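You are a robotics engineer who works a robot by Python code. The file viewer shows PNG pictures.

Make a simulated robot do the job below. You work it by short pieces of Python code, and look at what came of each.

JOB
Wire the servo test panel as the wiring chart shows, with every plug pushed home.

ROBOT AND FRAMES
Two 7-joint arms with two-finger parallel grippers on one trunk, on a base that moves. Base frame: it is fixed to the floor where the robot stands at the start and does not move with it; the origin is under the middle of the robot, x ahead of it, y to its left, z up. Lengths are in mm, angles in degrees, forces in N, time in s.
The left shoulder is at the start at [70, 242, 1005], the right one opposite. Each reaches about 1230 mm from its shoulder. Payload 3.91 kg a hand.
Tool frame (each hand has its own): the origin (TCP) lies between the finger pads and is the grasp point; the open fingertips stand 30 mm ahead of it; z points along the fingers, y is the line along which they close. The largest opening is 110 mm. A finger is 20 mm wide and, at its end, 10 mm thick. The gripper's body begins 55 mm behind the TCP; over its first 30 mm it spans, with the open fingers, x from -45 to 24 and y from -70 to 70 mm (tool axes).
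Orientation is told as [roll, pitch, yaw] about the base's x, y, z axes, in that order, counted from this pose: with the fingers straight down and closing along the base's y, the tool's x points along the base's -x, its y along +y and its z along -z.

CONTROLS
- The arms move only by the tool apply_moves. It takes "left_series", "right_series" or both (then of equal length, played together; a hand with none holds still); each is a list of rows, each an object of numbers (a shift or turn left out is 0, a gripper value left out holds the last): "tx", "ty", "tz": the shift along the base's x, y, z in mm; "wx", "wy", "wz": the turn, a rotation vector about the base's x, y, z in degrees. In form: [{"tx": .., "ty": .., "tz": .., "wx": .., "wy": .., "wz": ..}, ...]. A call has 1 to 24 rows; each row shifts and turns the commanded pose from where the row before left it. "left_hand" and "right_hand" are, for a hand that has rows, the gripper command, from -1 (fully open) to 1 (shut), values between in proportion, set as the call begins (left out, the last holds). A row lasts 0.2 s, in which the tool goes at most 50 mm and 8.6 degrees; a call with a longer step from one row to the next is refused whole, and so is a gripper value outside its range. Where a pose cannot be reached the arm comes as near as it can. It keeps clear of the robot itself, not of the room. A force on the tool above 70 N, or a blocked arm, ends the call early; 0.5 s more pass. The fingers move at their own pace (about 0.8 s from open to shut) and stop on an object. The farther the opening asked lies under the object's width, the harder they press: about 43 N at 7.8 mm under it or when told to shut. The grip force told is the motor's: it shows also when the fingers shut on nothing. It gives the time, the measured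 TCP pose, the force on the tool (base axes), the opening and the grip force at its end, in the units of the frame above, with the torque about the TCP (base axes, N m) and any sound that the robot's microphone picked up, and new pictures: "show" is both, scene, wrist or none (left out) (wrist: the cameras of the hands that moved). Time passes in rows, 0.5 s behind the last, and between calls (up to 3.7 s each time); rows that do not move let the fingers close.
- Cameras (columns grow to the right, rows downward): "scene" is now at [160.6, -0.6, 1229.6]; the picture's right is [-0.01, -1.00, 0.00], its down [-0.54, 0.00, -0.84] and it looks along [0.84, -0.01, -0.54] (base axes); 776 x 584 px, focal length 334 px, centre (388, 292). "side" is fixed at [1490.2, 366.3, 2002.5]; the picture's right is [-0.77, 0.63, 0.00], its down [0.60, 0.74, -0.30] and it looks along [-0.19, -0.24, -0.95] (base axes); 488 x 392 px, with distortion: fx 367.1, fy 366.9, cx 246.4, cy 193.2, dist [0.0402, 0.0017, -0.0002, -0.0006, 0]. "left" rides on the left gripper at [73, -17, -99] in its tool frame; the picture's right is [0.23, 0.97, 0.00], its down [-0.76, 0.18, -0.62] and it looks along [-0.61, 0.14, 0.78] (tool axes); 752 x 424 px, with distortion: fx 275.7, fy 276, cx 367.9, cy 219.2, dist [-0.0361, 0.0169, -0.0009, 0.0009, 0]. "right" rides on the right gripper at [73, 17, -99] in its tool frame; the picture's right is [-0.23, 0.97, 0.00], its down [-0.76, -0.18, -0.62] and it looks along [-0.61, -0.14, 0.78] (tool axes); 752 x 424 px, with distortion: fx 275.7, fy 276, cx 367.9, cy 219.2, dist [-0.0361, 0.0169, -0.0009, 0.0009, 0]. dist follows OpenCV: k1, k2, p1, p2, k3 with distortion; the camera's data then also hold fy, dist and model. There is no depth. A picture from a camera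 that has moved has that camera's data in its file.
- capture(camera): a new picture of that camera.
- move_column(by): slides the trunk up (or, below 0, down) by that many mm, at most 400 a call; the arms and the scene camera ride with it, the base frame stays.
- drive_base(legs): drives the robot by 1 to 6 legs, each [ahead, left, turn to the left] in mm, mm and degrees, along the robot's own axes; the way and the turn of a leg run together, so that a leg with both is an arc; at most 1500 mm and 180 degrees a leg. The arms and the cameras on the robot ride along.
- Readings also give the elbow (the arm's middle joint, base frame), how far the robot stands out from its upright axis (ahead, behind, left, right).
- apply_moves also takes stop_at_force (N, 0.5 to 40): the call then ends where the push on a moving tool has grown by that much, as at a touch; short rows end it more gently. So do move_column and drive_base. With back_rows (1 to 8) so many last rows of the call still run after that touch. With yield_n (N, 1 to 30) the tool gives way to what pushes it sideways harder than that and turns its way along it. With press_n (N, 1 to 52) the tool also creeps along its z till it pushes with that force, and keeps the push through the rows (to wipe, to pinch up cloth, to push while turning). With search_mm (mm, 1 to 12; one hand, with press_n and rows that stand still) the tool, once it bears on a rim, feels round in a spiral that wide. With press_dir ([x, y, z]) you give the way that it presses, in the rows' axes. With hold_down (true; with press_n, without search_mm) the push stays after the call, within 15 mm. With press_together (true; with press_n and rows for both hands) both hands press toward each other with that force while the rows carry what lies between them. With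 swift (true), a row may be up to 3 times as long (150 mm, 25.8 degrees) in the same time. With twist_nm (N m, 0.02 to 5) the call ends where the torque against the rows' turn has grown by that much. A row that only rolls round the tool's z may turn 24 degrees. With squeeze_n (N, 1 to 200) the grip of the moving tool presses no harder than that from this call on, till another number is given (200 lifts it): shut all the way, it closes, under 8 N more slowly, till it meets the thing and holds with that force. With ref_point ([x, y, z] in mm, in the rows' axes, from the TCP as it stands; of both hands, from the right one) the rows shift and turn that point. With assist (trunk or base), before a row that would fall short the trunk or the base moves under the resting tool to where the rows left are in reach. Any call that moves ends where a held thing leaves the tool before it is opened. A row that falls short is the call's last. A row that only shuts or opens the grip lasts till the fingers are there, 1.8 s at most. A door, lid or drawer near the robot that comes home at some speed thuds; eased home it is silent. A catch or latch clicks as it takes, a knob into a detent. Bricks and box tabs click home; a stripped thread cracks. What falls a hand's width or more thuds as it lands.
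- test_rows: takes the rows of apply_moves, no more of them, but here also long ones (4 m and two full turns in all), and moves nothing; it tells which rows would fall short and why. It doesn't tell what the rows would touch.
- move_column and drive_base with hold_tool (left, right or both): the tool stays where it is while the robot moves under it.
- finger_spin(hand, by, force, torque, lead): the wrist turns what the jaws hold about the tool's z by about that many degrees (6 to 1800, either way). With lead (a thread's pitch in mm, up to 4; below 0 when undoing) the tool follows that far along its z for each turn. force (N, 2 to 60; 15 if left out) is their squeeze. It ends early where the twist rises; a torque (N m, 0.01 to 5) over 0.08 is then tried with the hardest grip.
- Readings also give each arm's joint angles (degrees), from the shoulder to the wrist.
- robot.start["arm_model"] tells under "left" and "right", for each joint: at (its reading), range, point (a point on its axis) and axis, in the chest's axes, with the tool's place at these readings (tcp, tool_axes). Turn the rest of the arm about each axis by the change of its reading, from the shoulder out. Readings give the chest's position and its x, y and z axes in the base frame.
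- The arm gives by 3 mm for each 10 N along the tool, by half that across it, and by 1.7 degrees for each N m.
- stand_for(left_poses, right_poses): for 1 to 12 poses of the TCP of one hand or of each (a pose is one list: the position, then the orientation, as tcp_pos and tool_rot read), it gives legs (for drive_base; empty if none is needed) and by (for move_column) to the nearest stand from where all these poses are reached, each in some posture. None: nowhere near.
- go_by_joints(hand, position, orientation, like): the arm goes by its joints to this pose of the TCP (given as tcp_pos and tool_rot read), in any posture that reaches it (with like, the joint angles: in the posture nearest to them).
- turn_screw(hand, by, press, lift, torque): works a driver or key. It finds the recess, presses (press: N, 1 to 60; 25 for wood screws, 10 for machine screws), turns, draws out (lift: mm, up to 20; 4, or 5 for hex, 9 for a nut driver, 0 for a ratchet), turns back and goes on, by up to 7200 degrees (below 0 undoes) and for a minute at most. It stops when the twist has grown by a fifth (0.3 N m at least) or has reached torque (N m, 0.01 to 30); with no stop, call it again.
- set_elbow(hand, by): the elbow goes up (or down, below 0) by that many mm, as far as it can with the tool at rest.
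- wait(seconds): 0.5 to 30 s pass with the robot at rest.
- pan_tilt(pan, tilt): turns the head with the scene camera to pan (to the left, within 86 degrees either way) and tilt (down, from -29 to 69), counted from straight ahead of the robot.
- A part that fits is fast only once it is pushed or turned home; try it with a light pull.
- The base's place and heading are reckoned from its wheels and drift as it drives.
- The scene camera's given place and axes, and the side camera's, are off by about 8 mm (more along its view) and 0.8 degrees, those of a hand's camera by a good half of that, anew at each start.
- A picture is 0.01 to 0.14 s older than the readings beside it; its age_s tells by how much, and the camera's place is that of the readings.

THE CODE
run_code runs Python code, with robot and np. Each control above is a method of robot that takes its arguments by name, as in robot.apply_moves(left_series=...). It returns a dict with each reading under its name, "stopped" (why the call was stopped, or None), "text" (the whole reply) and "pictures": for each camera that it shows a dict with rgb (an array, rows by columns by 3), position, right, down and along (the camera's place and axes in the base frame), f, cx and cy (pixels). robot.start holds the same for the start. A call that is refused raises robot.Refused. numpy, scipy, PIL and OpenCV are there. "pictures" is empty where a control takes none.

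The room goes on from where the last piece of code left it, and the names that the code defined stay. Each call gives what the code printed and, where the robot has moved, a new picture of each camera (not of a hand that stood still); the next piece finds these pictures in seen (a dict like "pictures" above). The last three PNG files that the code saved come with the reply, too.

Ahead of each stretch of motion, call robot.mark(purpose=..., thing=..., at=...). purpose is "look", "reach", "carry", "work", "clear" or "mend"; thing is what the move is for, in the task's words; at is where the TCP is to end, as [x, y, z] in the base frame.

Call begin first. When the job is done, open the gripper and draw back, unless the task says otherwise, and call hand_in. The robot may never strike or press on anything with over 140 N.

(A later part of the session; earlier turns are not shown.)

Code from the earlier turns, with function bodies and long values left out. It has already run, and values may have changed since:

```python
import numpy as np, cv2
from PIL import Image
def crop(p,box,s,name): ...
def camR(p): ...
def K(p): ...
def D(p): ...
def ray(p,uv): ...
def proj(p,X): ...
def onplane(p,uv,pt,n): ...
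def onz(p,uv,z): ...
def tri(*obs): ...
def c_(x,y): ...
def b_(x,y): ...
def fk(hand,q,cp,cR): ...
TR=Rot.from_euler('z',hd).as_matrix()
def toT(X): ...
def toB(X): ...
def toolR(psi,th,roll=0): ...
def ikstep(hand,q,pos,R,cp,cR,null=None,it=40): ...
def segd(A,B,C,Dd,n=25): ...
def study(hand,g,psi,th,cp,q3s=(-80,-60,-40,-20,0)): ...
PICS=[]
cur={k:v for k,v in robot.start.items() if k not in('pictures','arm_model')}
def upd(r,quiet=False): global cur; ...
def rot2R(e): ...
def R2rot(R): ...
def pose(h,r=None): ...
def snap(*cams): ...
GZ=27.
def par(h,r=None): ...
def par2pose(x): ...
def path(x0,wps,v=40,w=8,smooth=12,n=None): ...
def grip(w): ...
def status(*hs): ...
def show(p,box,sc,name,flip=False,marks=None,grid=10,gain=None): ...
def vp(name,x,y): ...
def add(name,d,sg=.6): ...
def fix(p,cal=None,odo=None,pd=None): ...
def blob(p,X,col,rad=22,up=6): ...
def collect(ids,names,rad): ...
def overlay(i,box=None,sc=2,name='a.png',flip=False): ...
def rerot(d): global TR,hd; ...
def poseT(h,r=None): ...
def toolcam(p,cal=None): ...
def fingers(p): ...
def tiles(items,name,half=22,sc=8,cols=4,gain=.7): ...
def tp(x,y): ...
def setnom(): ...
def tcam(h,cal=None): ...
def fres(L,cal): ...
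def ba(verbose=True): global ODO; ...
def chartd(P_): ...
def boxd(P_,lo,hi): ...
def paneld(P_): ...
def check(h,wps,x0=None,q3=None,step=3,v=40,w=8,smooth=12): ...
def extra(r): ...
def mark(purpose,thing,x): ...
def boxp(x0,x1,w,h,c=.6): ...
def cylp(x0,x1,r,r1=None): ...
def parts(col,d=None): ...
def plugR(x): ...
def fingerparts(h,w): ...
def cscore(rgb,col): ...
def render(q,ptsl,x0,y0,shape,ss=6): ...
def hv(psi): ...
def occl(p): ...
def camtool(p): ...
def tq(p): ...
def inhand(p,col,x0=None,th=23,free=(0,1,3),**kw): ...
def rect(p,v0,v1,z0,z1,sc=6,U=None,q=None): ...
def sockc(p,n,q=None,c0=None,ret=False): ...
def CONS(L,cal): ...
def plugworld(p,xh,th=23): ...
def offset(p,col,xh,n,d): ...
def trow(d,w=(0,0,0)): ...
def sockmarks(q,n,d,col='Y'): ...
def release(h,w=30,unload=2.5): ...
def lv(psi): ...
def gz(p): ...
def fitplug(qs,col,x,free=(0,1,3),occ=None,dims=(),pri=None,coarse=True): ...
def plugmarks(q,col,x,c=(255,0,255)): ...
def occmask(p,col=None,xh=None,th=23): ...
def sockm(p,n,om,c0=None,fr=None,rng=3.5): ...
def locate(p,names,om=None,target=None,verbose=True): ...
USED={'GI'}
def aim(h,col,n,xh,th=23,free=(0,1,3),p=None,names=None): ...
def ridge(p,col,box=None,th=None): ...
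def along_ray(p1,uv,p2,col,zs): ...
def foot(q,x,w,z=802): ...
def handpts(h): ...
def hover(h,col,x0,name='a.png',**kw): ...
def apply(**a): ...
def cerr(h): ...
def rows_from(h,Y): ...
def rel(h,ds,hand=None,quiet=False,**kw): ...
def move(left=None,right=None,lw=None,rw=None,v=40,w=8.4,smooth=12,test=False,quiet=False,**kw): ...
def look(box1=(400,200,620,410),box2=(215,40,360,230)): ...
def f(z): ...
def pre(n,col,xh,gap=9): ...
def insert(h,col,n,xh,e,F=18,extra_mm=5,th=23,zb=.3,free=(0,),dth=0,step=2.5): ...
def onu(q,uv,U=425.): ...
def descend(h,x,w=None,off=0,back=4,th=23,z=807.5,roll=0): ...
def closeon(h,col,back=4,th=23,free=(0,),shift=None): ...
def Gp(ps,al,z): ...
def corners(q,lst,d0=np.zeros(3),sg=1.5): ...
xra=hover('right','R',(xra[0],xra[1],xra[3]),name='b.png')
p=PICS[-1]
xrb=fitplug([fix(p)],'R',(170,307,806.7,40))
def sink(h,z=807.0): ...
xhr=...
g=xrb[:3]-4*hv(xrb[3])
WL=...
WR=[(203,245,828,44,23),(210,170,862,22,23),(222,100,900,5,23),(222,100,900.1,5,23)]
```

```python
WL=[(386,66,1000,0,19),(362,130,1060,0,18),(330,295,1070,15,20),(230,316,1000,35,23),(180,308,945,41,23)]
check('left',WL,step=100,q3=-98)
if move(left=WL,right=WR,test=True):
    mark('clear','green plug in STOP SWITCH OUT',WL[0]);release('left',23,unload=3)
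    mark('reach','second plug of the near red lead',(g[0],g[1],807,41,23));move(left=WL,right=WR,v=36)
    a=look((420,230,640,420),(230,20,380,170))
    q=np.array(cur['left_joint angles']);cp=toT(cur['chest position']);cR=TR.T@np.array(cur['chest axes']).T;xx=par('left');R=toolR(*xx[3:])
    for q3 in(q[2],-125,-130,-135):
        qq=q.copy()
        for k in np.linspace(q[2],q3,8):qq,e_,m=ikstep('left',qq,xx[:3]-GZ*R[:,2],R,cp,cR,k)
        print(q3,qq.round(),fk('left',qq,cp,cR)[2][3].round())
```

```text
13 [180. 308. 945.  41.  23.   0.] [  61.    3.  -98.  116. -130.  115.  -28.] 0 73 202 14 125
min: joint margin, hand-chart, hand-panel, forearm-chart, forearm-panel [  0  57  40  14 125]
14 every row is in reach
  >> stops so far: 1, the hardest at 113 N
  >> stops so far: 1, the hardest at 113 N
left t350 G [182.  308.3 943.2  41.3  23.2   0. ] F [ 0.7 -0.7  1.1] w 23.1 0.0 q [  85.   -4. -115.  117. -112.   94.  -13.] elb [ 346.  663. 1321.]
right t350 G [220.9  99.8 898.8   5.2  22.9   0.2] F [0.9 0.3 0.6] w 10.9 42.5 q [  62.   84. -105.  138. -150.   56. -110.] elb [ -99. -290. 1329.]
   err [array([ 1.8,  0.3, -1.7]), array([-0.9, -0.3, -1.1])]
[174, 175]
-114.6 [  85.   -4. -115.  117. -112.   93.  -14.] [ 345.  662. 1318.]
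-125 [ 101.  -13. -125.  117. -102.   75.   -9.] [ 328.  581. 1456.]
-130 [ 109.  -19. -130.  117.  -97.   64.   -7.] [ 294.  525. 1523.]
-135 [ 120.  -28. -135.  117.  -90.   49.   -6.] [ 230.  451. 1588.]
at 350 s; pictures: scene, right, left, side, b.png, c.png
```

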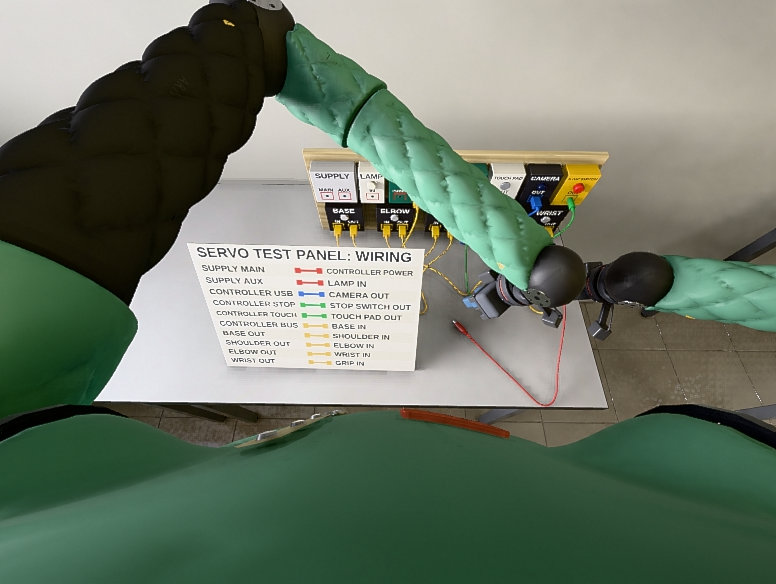

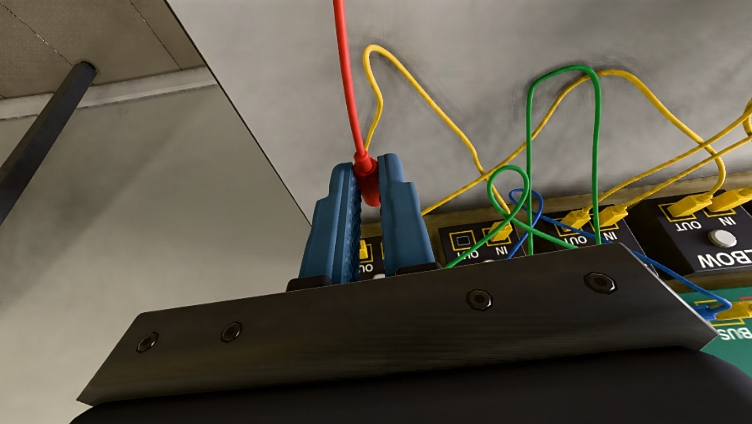

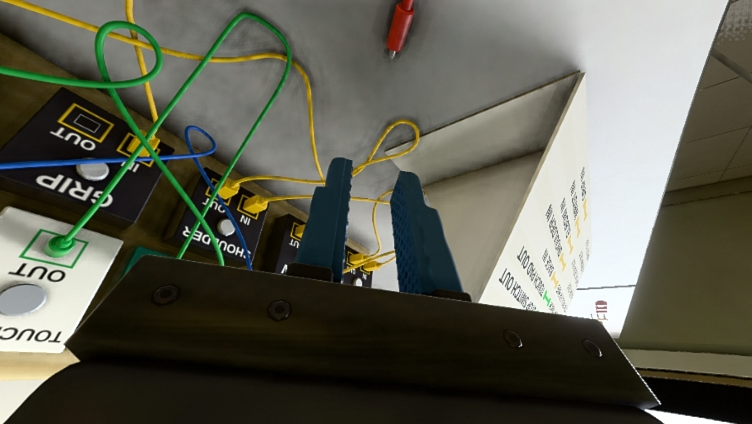

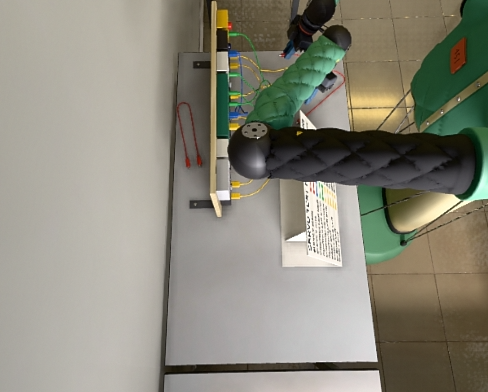

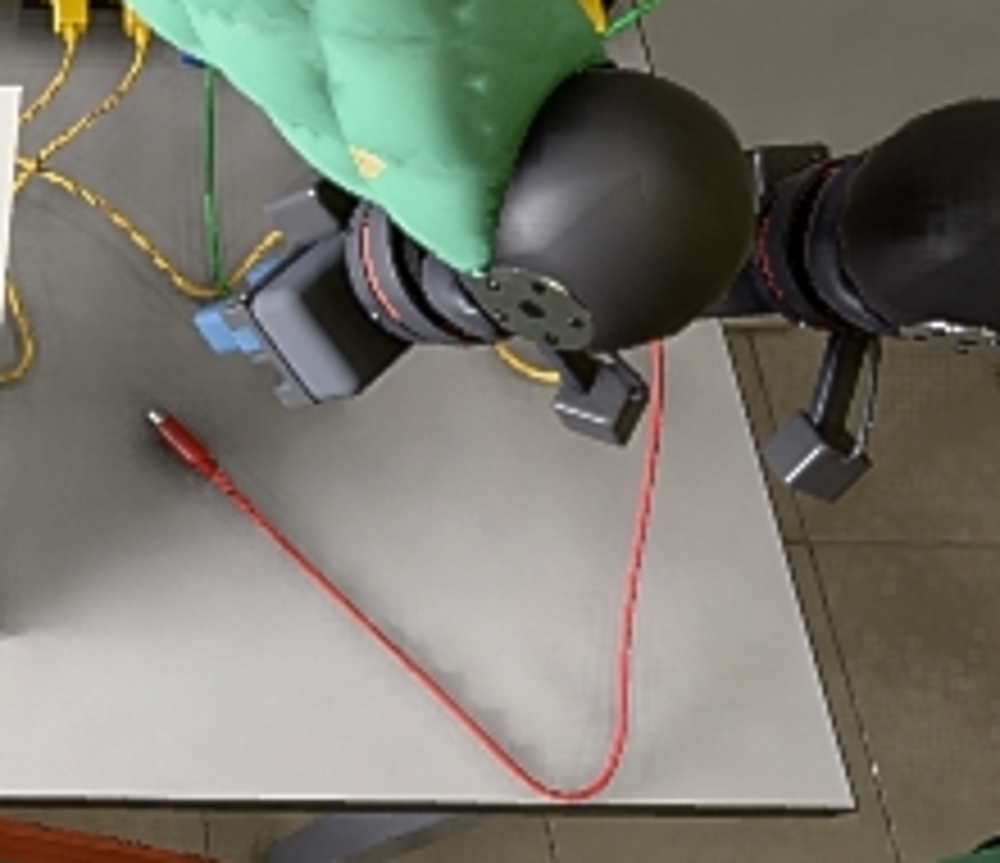

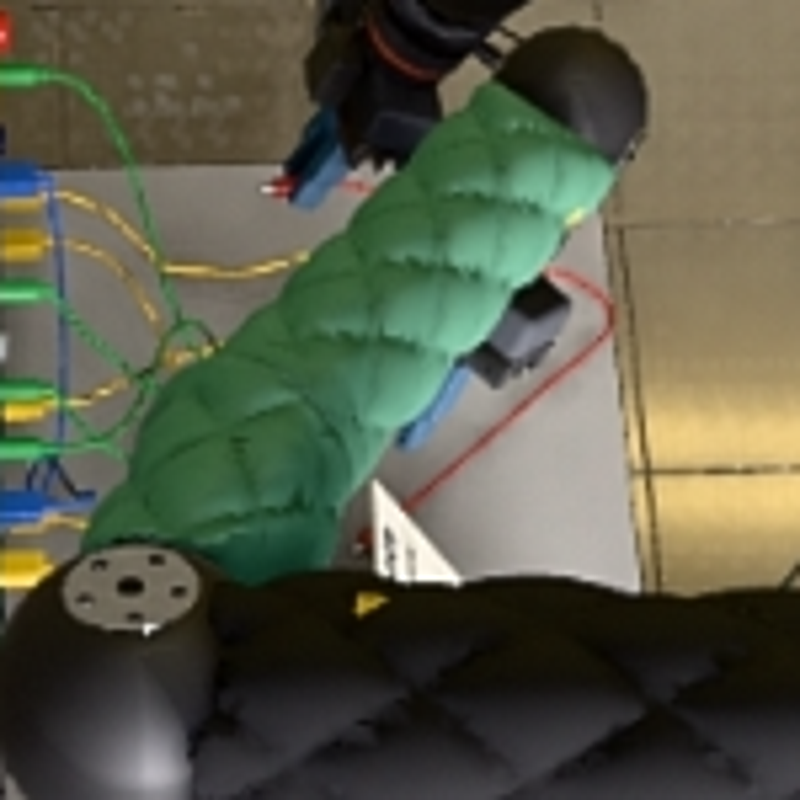

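```python
p=snap('left');xrb=fitplug([fix(p)],'R',xrb);print(xrb)
r=upd(robot.set_elbow(hand='left',by=200),True);status('left')
g=xrb[:3]-4*hv(xrb[3]);W=[(g[0],g[1],862,xrb[3],23)]
check('left',W,step=1)
if cur['left_joint angles'][2]<-126 and move(left=W,test=True):
    move(left=W,v=25)
    xrb=hover('left','R',(xrb[0],xrb[1],xrb[3]))
    g=xrb[:3]-4*hv(xrb[3]);check('left',[(g[0],g[1],807,xrb[3],23)],step=1)
    a=look((380,160,640,380),(230,20,380,170))
```

```text
[170.7 308.4 806.7  40.6   0.    0. ]
left t352 G [179.9 308.7 943.8  41.4  23.2   0.2] F [0.5 0.8 0.2] w 23.1 0.0 q [ 109.  -19. -129.  117.  -97.   65.   -6.] elb [ 295.  533. 1521.]
0 [178. 308. 930.  41.  23.   0.] [ 104.  -17. -129.  116. -100.   68.   -7.] 6 70 204 128 259
1 [174. 307. 903.  41.  23.   0.] [  99.  -16. -129.  115. -104.   71.   -7.] 7 66 208 104 243
2 [170. 306. 876.  41.  23.   0.] [  94.  -14. -129.  113. -108.   75.   -7.] 9 63 212 79 224
3 [168. 306. 862.  41.  23.   0.] [  91.  -14. -129.  112. -110.   76.   -7.] 9 62 214 65 214
min: joint margin, hand-chart, hand-panel, forearm-chart, forearm-panel [  6  62 204  65 214]
4 every row is in reach
  >> stops so far: 1, the hardest at 113 N
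left t353 G [167.7 308.4 861.3  40.4  22.9   0.1] F [-0.8 -0.1 -0.8] w 23.1 0.2 q [  92.  -14. -129.  114. -110.   76.   -7.] elb [ 329.  580. 1368.]
   err [array([-0. ,  2.2, -0.7])]
pic 177 plug [169.5 306.2 806.7  40.5   0.    0. ]
0 [167. 306. 834.  40.  23.   0.] [  87.  -12. -129.  111. -113.   78.   -9.] 11 61 215 36 192
1 [166. 304. 807.  41.  23.   0.] [  82.  -11. -129.  108. -116.   80.  -10.] 12 65 215 10 172
min: joint margin, hand-chart, hand-panel, forearm-chart, forearm-panel [ 11  61 215  10 172]
[178, 179]
at 353 s; pictures: scene, left, side, a.png, b.png, c.png
```

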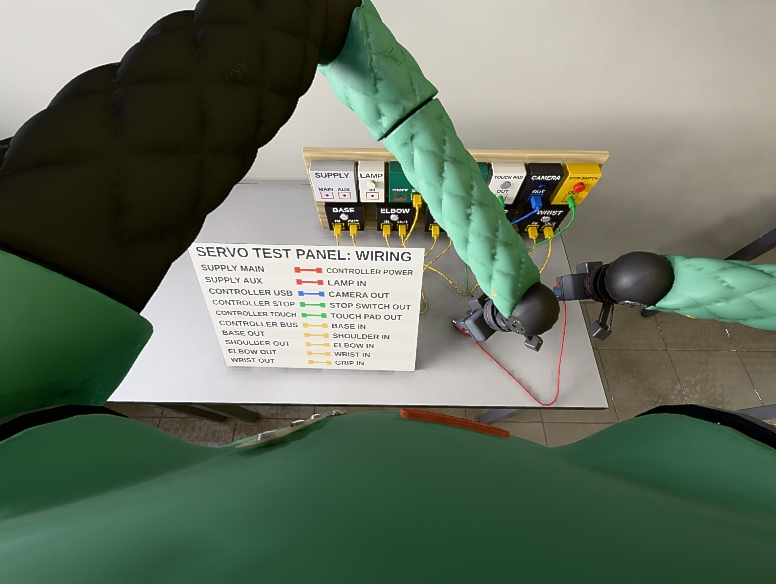

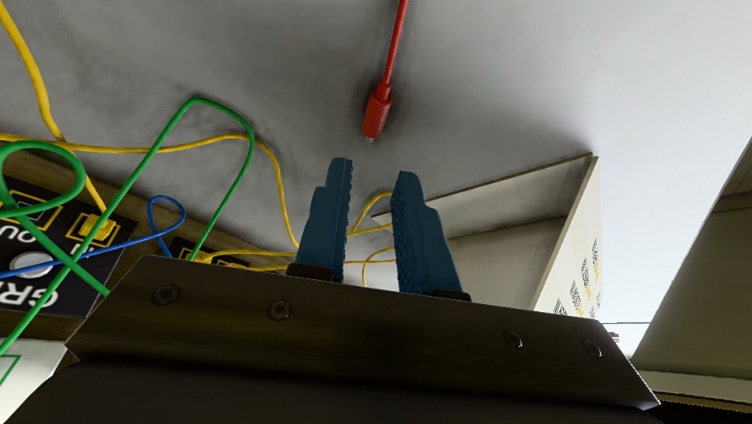

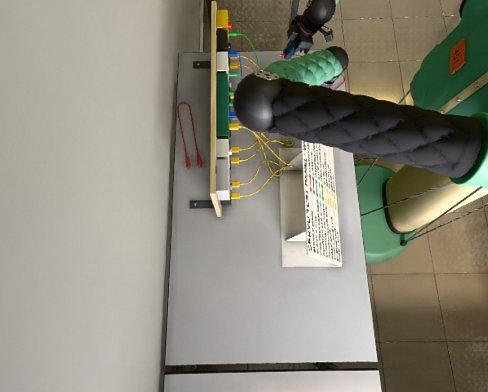

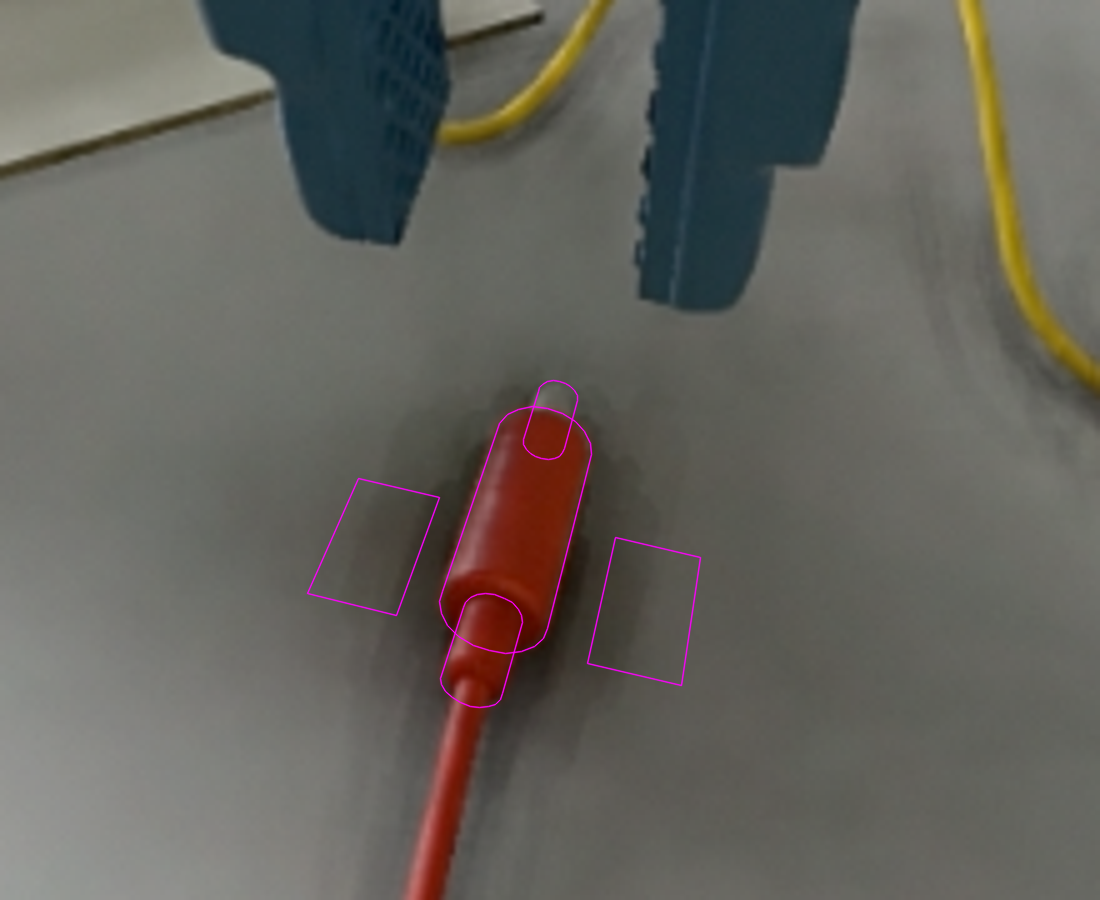

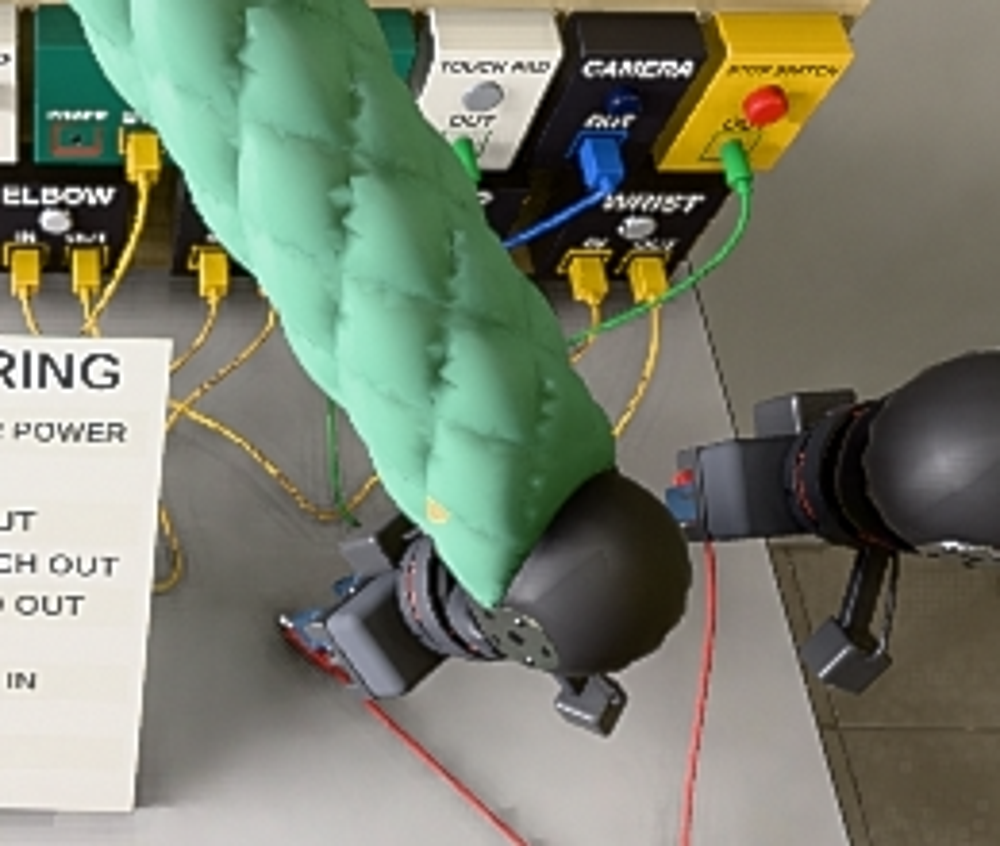

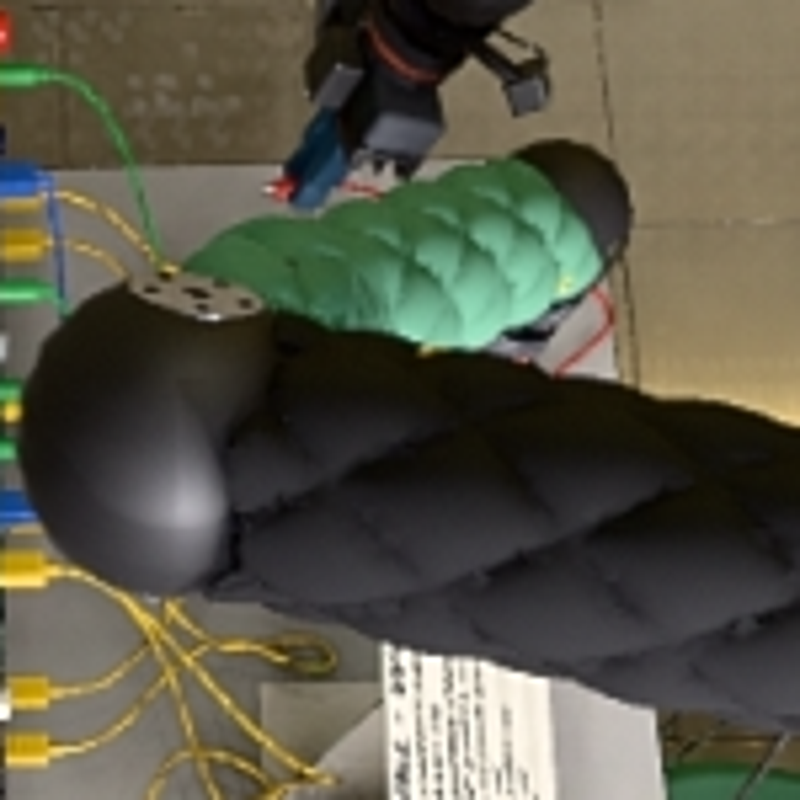

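```python
r=upd(robot.set_elbow(hand='left',by=60),True);status('left')
xrb=hover('left','R',(xrb[0],xrb[1],xrb[3]))
g=xrb[:3]-4*hv(xrb[3]);check('left',[(g[0],g[1],807,xrb[3],23)],step=1)
if cur['left_joint angles'][2]<-131 and descend('left',xrb,back=4,z=807.2): xhl=closeon('left','R',4,shift=sink('left'))
```

```text
left t354 G [167.5 307.3 860.3  40.3  22.8   0. ] F [ 0.2  0.2 -0.3] w 23.1 0.1 q [  99.  -20. -134.  114. -106.   67.   -4.] elb [ 309.  531. 1426.]
pic 180 plug [170.6 309.7 806.7  40.5   0.    0. ]
0 [168. 307. 834.  40.  23.   0.] [  93.  -17. -133.  111. -109.   71.   -6.] 6 59 214 58 211
1 [168. 307. 807.  40.  23.   0.] [  88.  -16. -133.  109. -113.   73.   -7.] 7 61 214 31 191
min: joint margin, hand-chart, hand-panel, forearm-chart, forearm-panel [  6  59 214  31 191]
  >> stops so far: 1, the hardest at 113 N
left t356 G [167.3 307.3 808.3  40.7  23.1   0.1] F [-0.4 -0.2  0.6] w 23.1 0.0 q [  84.  -12. -130.  109. -116.   79.   -8.] elb [ 330.  594. 1300.]
  >> stops so far: 1, the hardest at 113 N
left t357 G [167.5 307.9 807.   40.6  23.2   0.2] F [0.6 0.  3.7] w 11.1 43.1 q [  82.  -12. -129.  109. -117.   81.   -9.] elb [ 331.  603. 1287.]
pic 181 in hand [ 1.8  0.  -0.6  0.   0.   0. ]
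at 357 s; pictures: scene, left, side, a.png, h.png
```

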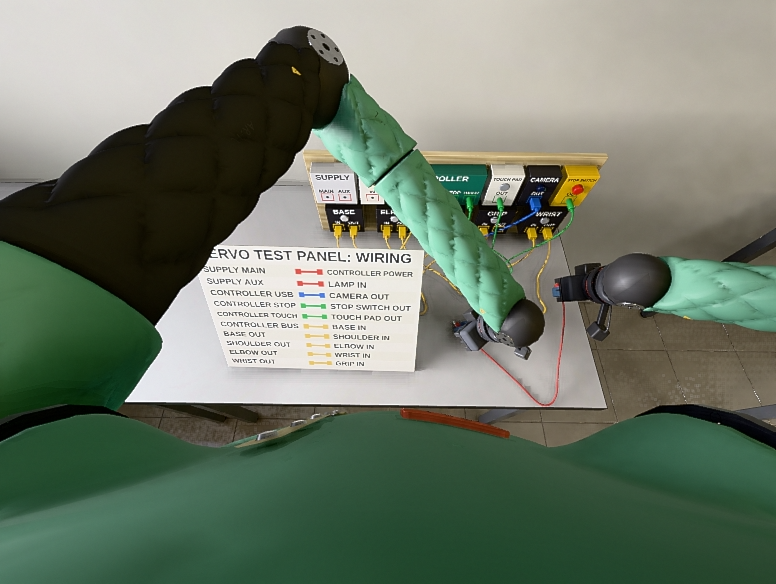

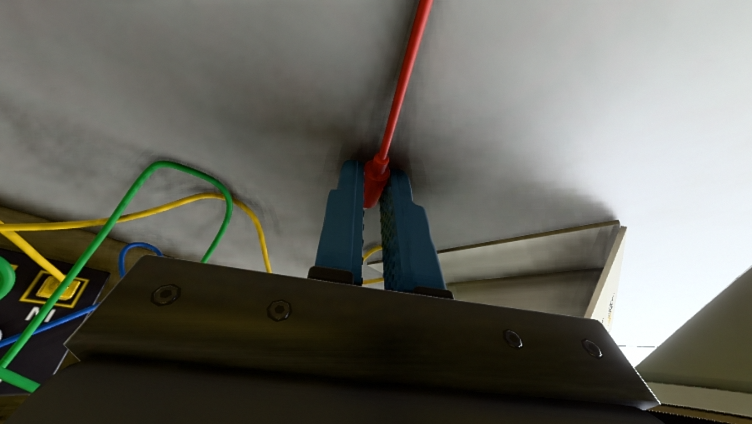

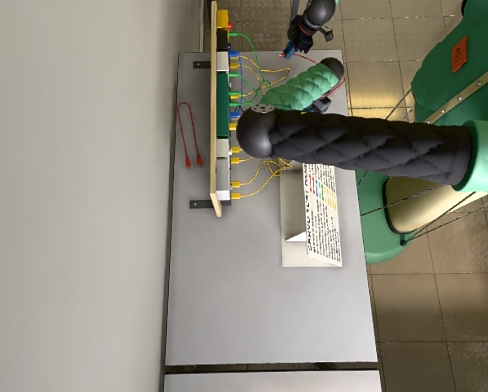

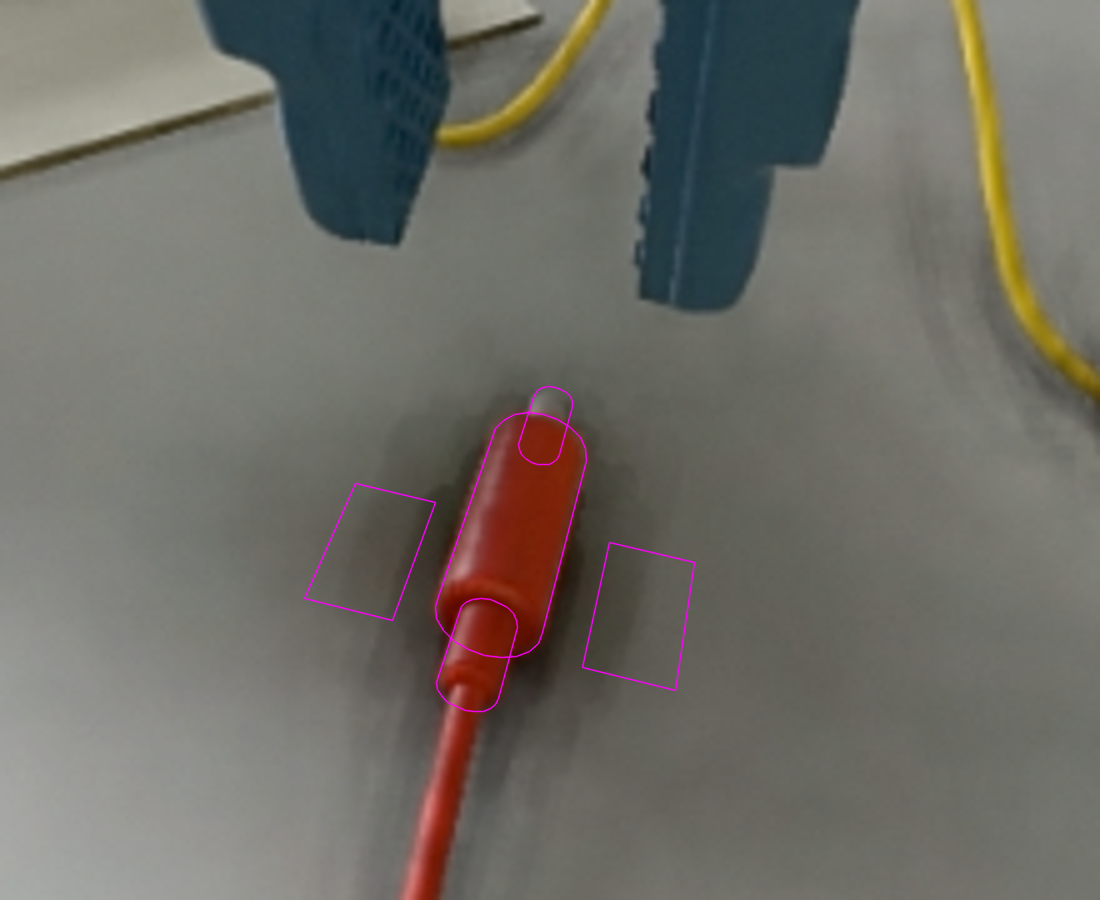

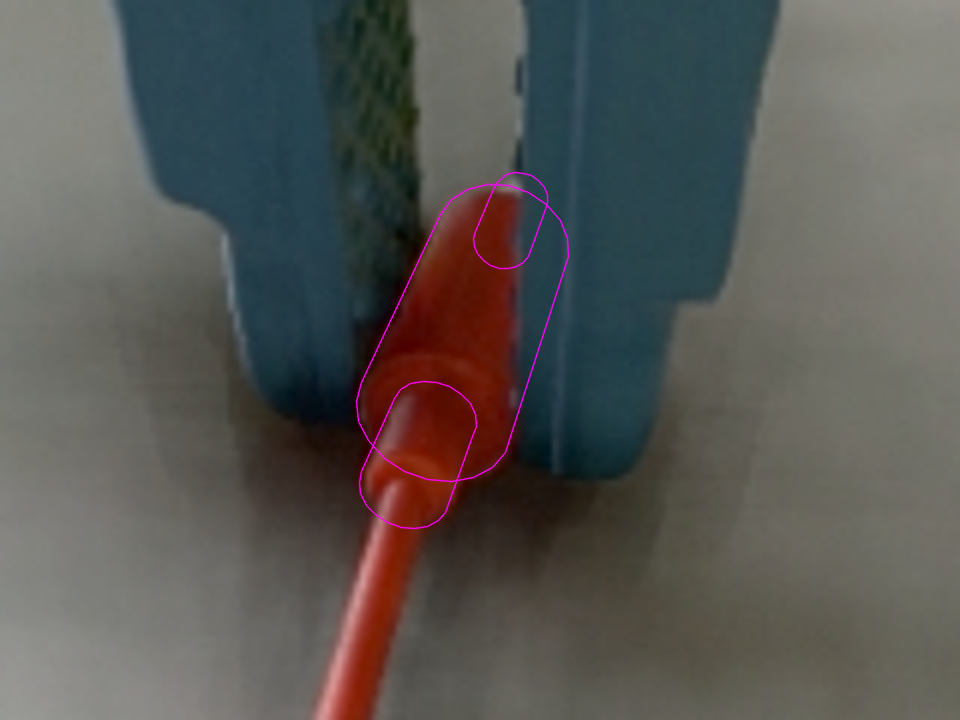

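```python
PL=pre('MAIN','R',xhl);PR=pre('POWER','R',xhr)
WL=[(168,307,875,40,23),(190,305,980,35,23),(300,340,1075,15,20),(360,460,1075,3,18),(372,595,1030,0,19),(381,623,992,0,21),PL]
WR=[(222,100,935,5,23),(232,105,1010,3,22),(320,140,1075,0,20),(362,265,1075,0,18),(372,420,1030,0,19),(379,455,992,0,21),PR]
check('left',WL,step=3);check('left',WL[2:],x0=WL[1],step=100,q3=-108);check('right',WR,step=3)
def mutual(WL,WR,n=24):
    o=[]
    for xl,xr_ in zip(path(par('left'),WL,n=n),path(par('right'),WR,n=n)):
        S=[]
        for h,x in(('left',xl),('right',xr_)):
            R=toolR(*x[3:]);H=handpts(h);S.append((x[:3]-GZ*R[:,2]+H[:,:3]@R.T,H[:,3]))
        D_=np.linalg.norm(S[0][0][:,None]-S[1][0][None],axis=2)-S[0][1][:,None]-S[1][1][None]
        o.append((int(D_.min()),int(np.linalg.norm(xl[:3]-xr_[:3]))))
    print(o)
mutual(WL,WR);print(move(left=WL,right=WR,test=True))
```

```text
2 [174. 306. 905.  39.  23.   0.] [  99.  -16. -129.  115. -105.   71.   -8.] 7 65 209 106 246
5 [ 221.  315. 1007.   29.   22.    0.] [ 118.  -16. -129.  120.  -96.   57.  -21.] 7 59 176 163 275
8 [ 305.  351. 1074.   14.   20.    0.] [ 122.   -3. -129.  120.  -97.   53.  -47.] 18 86 153 196 269
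11 [ 357.  457. 1074.    4.   18.    0.] [ 116.   15. -129.  123. -105.   55.  -67.] 18 91 130 198 239
14 [ 370.  569. 1039.    1.   19.    0.] [ 109.   31. -129.  127. -116.   59.  -78.] 17 58 94 162 201
17 [391. 624. 970.   0.  23.   0.] [ 100.   38. -129.  125. -130.   60.  -79.] 18 18 32 97 138
min: joint margin, hand-chart, hand-panel, forearm-chart, forearm-panel [  4  18  32  28 138]
13 [391. 624. 970.   0.  23.   0.] [  82.   46. -108.  125. -132.   72.  -91.] 19 18 32 87 133
min: joint margin, hand-chart, hand-panel, forearm-chart, forearm-panel [ 17  18  32  87 133]
0 [222. 100. 919.   5.  23.   0.] [  67.   84. -108.  139. -147.   57. -111.] 5 259 190 319 265
3 [ 253.  113. 1026.    2.   22.    0.] [  84.   84. -108.  142. -130.   66. -115.] 2 249 175 329 280
6 [ 330.  170. 1075.    0.   20.    0.] [  93.   72. -108.  136. -119.   72. -109.] 8 214 147 303 251
9 [ 363.  284. 1070.    0.   18.    0.] [  93.   56. -108.  132. -117.   75.  -98.] 12 134 125 231 223
12 [ 371.  398. 1036.    0.   19.    0.] [  90.   41. -108.  127. -121.   77.  -87.] 17 57 92 157 189
15 [388. 456. 970.   0.  23.   0.] [  82.   34. -108.  121. -131.   77.  -82.] 23 17 34 90 129
min: joint margin, hand-chart, hand-panel, forearm-chart, forearm-panel [  1  17  34  90 129]
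[(56, 232), (56, 231), (56, 228), (56, 224), (56, 219), (58, 212), (59, 207), (62, 204), (62, 200), (48, 182), (30, 160), (25, 148), (28, 148), (30, 148), (30, 148), (32, 149), (36, 151), (39, 154), (42, 157), (45, 160), (51, 165), (52, 166), (53, 167), (53, 167)]
18 every row is in reach
True
at 357 s; pictures: scene, side
```

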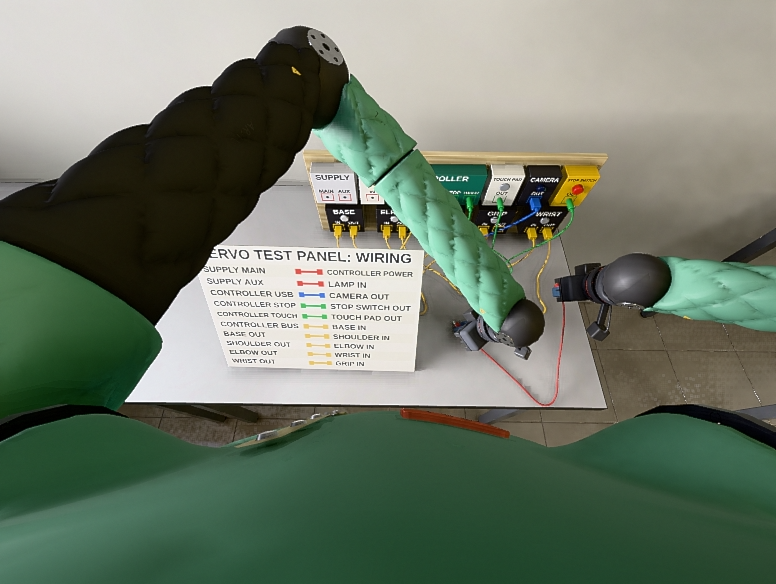

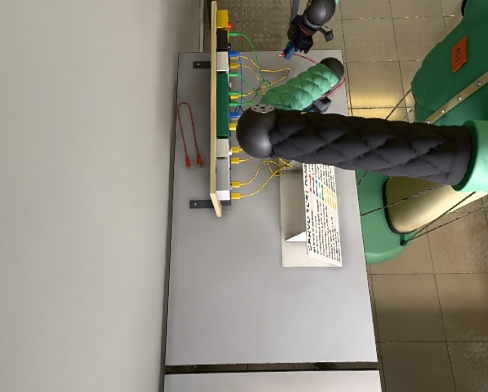

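```python
WL=[(168,307,875,40,23),(192,308,980,34,23),(300,365,1080,14,20),(360,490,1078,3,18),(372,600,1030,0,19),(381,623,992,0,21),PL]
WR=[(222,98,935,5,23),(230,85,1015,3,22),(315,100,1078,0,20),(362,240,1078,0,18),(372,410,1032,0,19),(379,455,992,0,21),PR]
mutual(WL,WR);check('left',WL,step=100)
if move(left=WL,right=WR,test=True):
    mark('carry','red lead to SUPPLY MAIN and CONTROLLER POWER',PL);move(left=WL,right=WR,v=32)
    xhl,el=aim('left','R','MAIN',xhl,free=(0,1));Image.open('a.png').save('b.png')
    xhr,er=aim('right','R','POWER',xhr,free=(0,1))
```

```text
[(56, 234), (59, 235), (64, 238), (69, 241), (74, 242), (80, 239), (86, 241), (97, 246), (102, 241), (87, 221), (70, 201), (57, 184), (56, 179), (57, 178), (56, 176), (55, 175), (56, 174), (56, 173), (57, 173), (58, 172), (60, 174), (57, 171), (54, 168), (53, 167)]
17 [391. 624. 970.   0.  23.   0.] [ 100.   38. -129.  125. -130.   60.  -79.] 18 18 32 97 138
min: joint margin, hand-chart, hand-panel, forearm-chart, forearm-panel [  5  18  32  28 138]
18 every row is in reach
  >> stops so far: 1, the hardest at 113 N
left t363 G [389.5 621.8 970.5   0.   22.7  -0.3] F [ 0.5 -0.2  0.3] w 11.1 42.7 q [  99.   39. -127.  126. -130.   62.  -79.] elb [ 242. 1052. 1424.]
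right t363 G [389.6 456.  969.   -0.1  23.3  -0.3] F [-0.   0.6 -0.7] w 10.9 42.8 q [  73.   36.  -97.  124. -135.   84.  -88.] elb [ 259.  -35. 1241.]
   err [array([-1.1, -1.9,  0.3]), array([ 1.2, -0. , -0.9])]
pic 182 in hand [ 1.9 -0.3 -0.6  0.   0.   0. ]
    AUX [-0.88, -0.25] score 0.97 vis 43 53
    LAMP [-0.38, -0.12] score 0.98 vis 43 53
    POWER [-0.5, -0.12] score 0.86 vis 43 53
panel shift [0.29, -0.7, -0.29]
tip [414.1 621.5 969.5] socket-tip [11.03, 1.78, -0.59] plug ypr [-0.1  0.3 -0.5]
pic 183 in hand [ 3.9  0.3 -0.2  0.   0.   0. ]
    MAIN [-0.5, 0.75] score 0.90 vis 43 53
    AUX [-0.5, 0.62] score 0.98 vis 43 53
    LAMP [0.25, 0.75] score 0.97 vis 43 53
panel shift [0.98, 0.36, 0.2]
tip [416.9 456.3 969.7] socket-tip [9.06, 0.19, -0.33] plug ypr [ 0.  -0.3 -0.3]
at 364 s; pictures: scene, right, left, side, b.png, a.png
```

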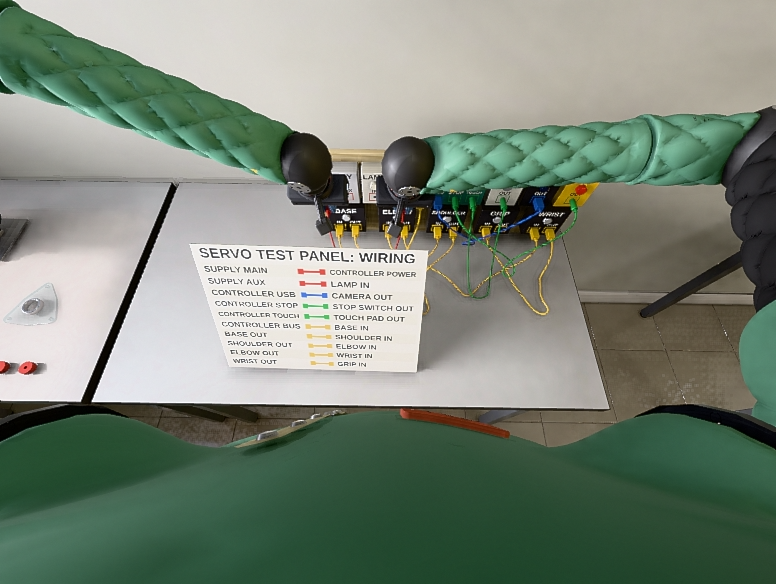

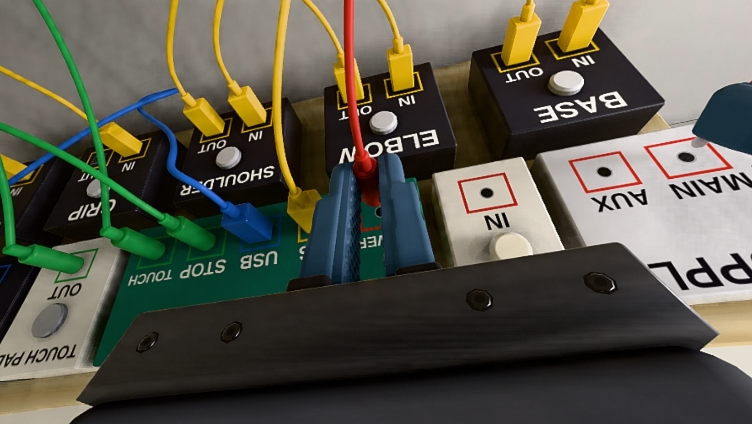

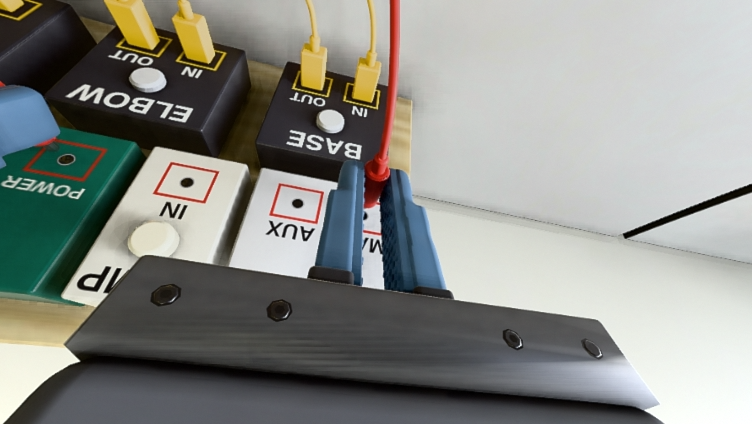

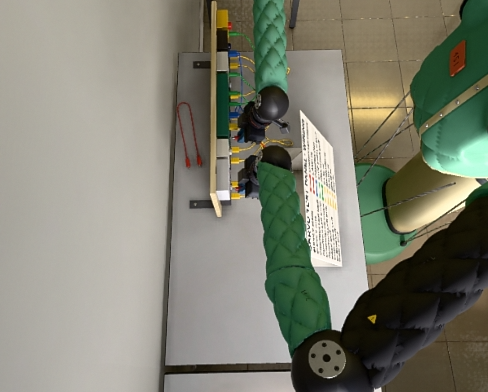

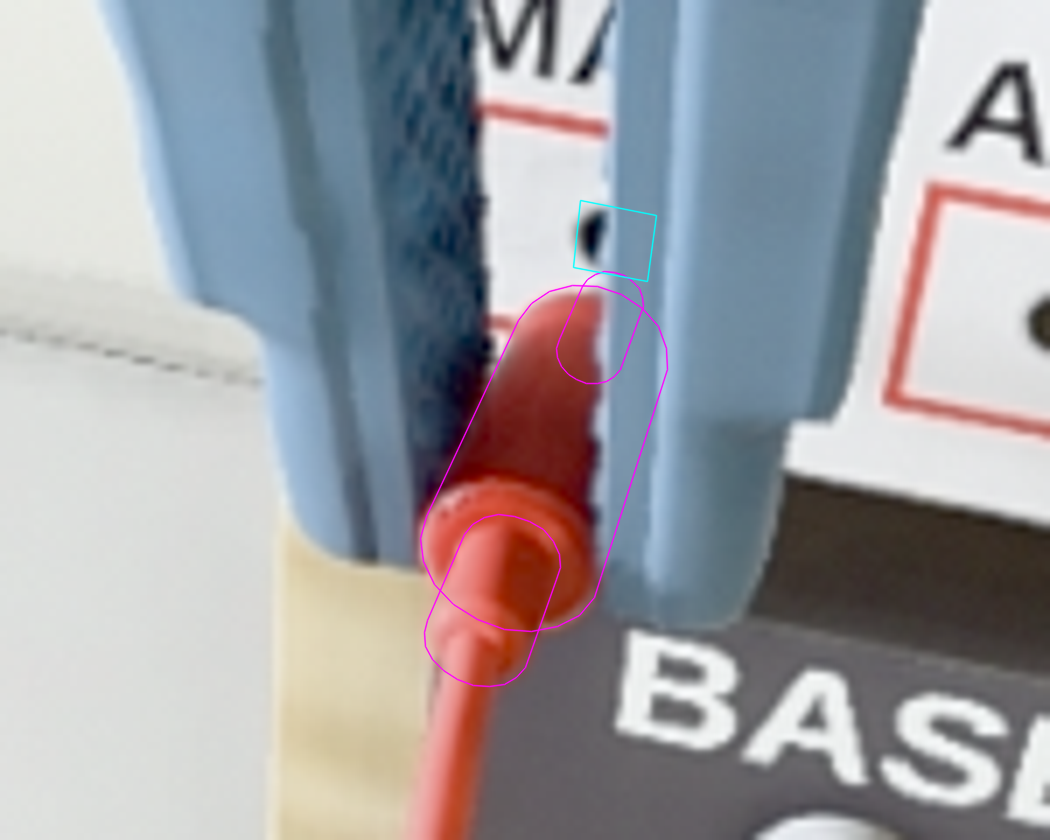

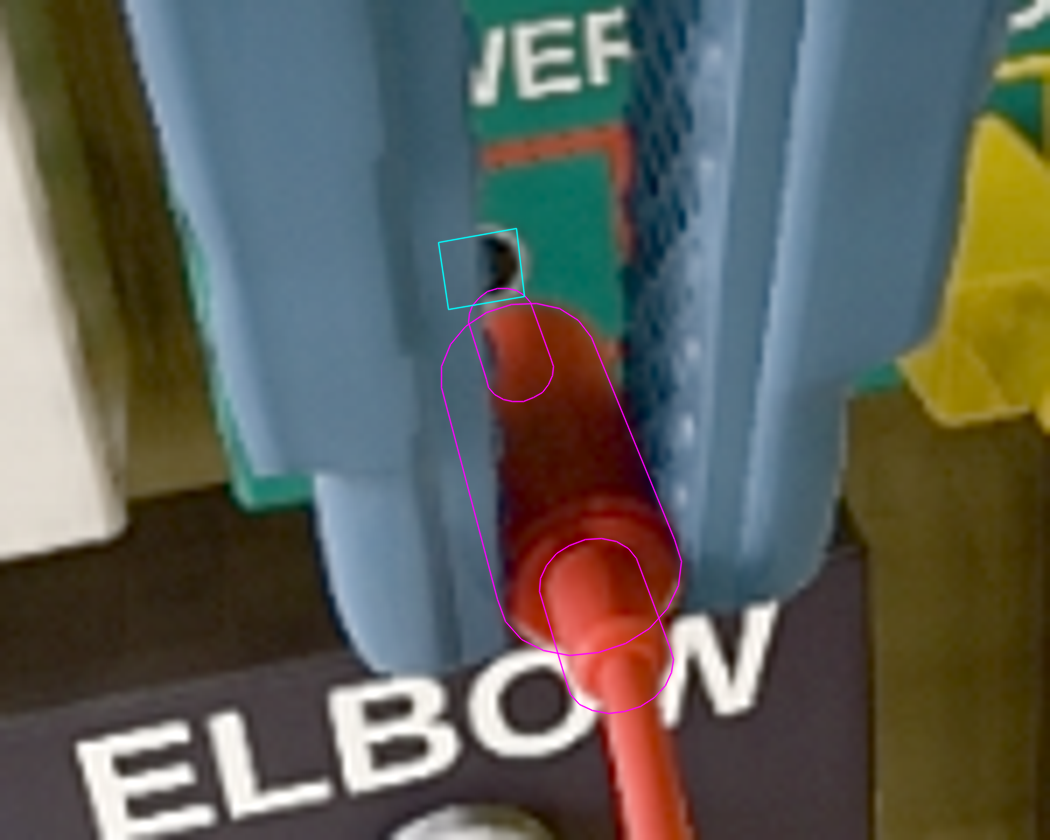

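```python
er+=np.array([0,-.35,.6])
xhr,er=insert('right','R','POWER',xhr,er,zb=.2,extra_mm=4.5);Image.open('a.png').save('b.png')
xhl,el=aim('left','R','MAIN',xhl,free=(0,1),names=['AUX','LAMP','MAIN'])
show(PICS[-1],(0,70,130,190),7,'c.png',True)
```

```text
>> heard: snap
  >> stops so far: 1, the hardest at 113 N
right t366 G [405.9 456.  969.9   0.3  22.7  -0.2] F [-14.6   3.6   0.4] w 10.9 42.5 q [  73.   36.  -96.  121. -133.   83.  -90.] elb [ 262.  -37. 1243.]
moved [16.2  0.1  0.9  0.3 -0.6  0.1] expected 18.05921779303577 torque [0.1, 0.32, 0.07]
pic 184 in hand [ 3.   0.3 -0.2  0.   0.   0. ]
    MAIN [-1.62, -1.0] score 0.93 vis 34 47
    AUX [-1.62, -1.0] score 0.98 vis 43 53
    LAMP [-0.75, -0.75] score 0.98 vis 43 53
panel shift [1.12, -0.54, -1.58]
tip [432.3 456.  969.2] socket-tip [-6.25, -0.41, -1.57] plug ypr [ 0.2  0.3 -0.3]
pic 185 in hand [ 1.9 -0.3 -0.6  0.   0.   0. ]
    AUX [-0.88, 0.12] score 0.97 vis 43 53
    LAMP [-0.5, 0.38] score 0.98 vis 43 53
panel shift [0.43, -0.79, 0.05]
tip [413.8 622.  970. ] socket-tip [11.51, 1.24, -0.79] plug ypr [-0.2  0.3 -0.6]
at 366 s; pictures: scene, right, side, b.png, a.png, c.png
```

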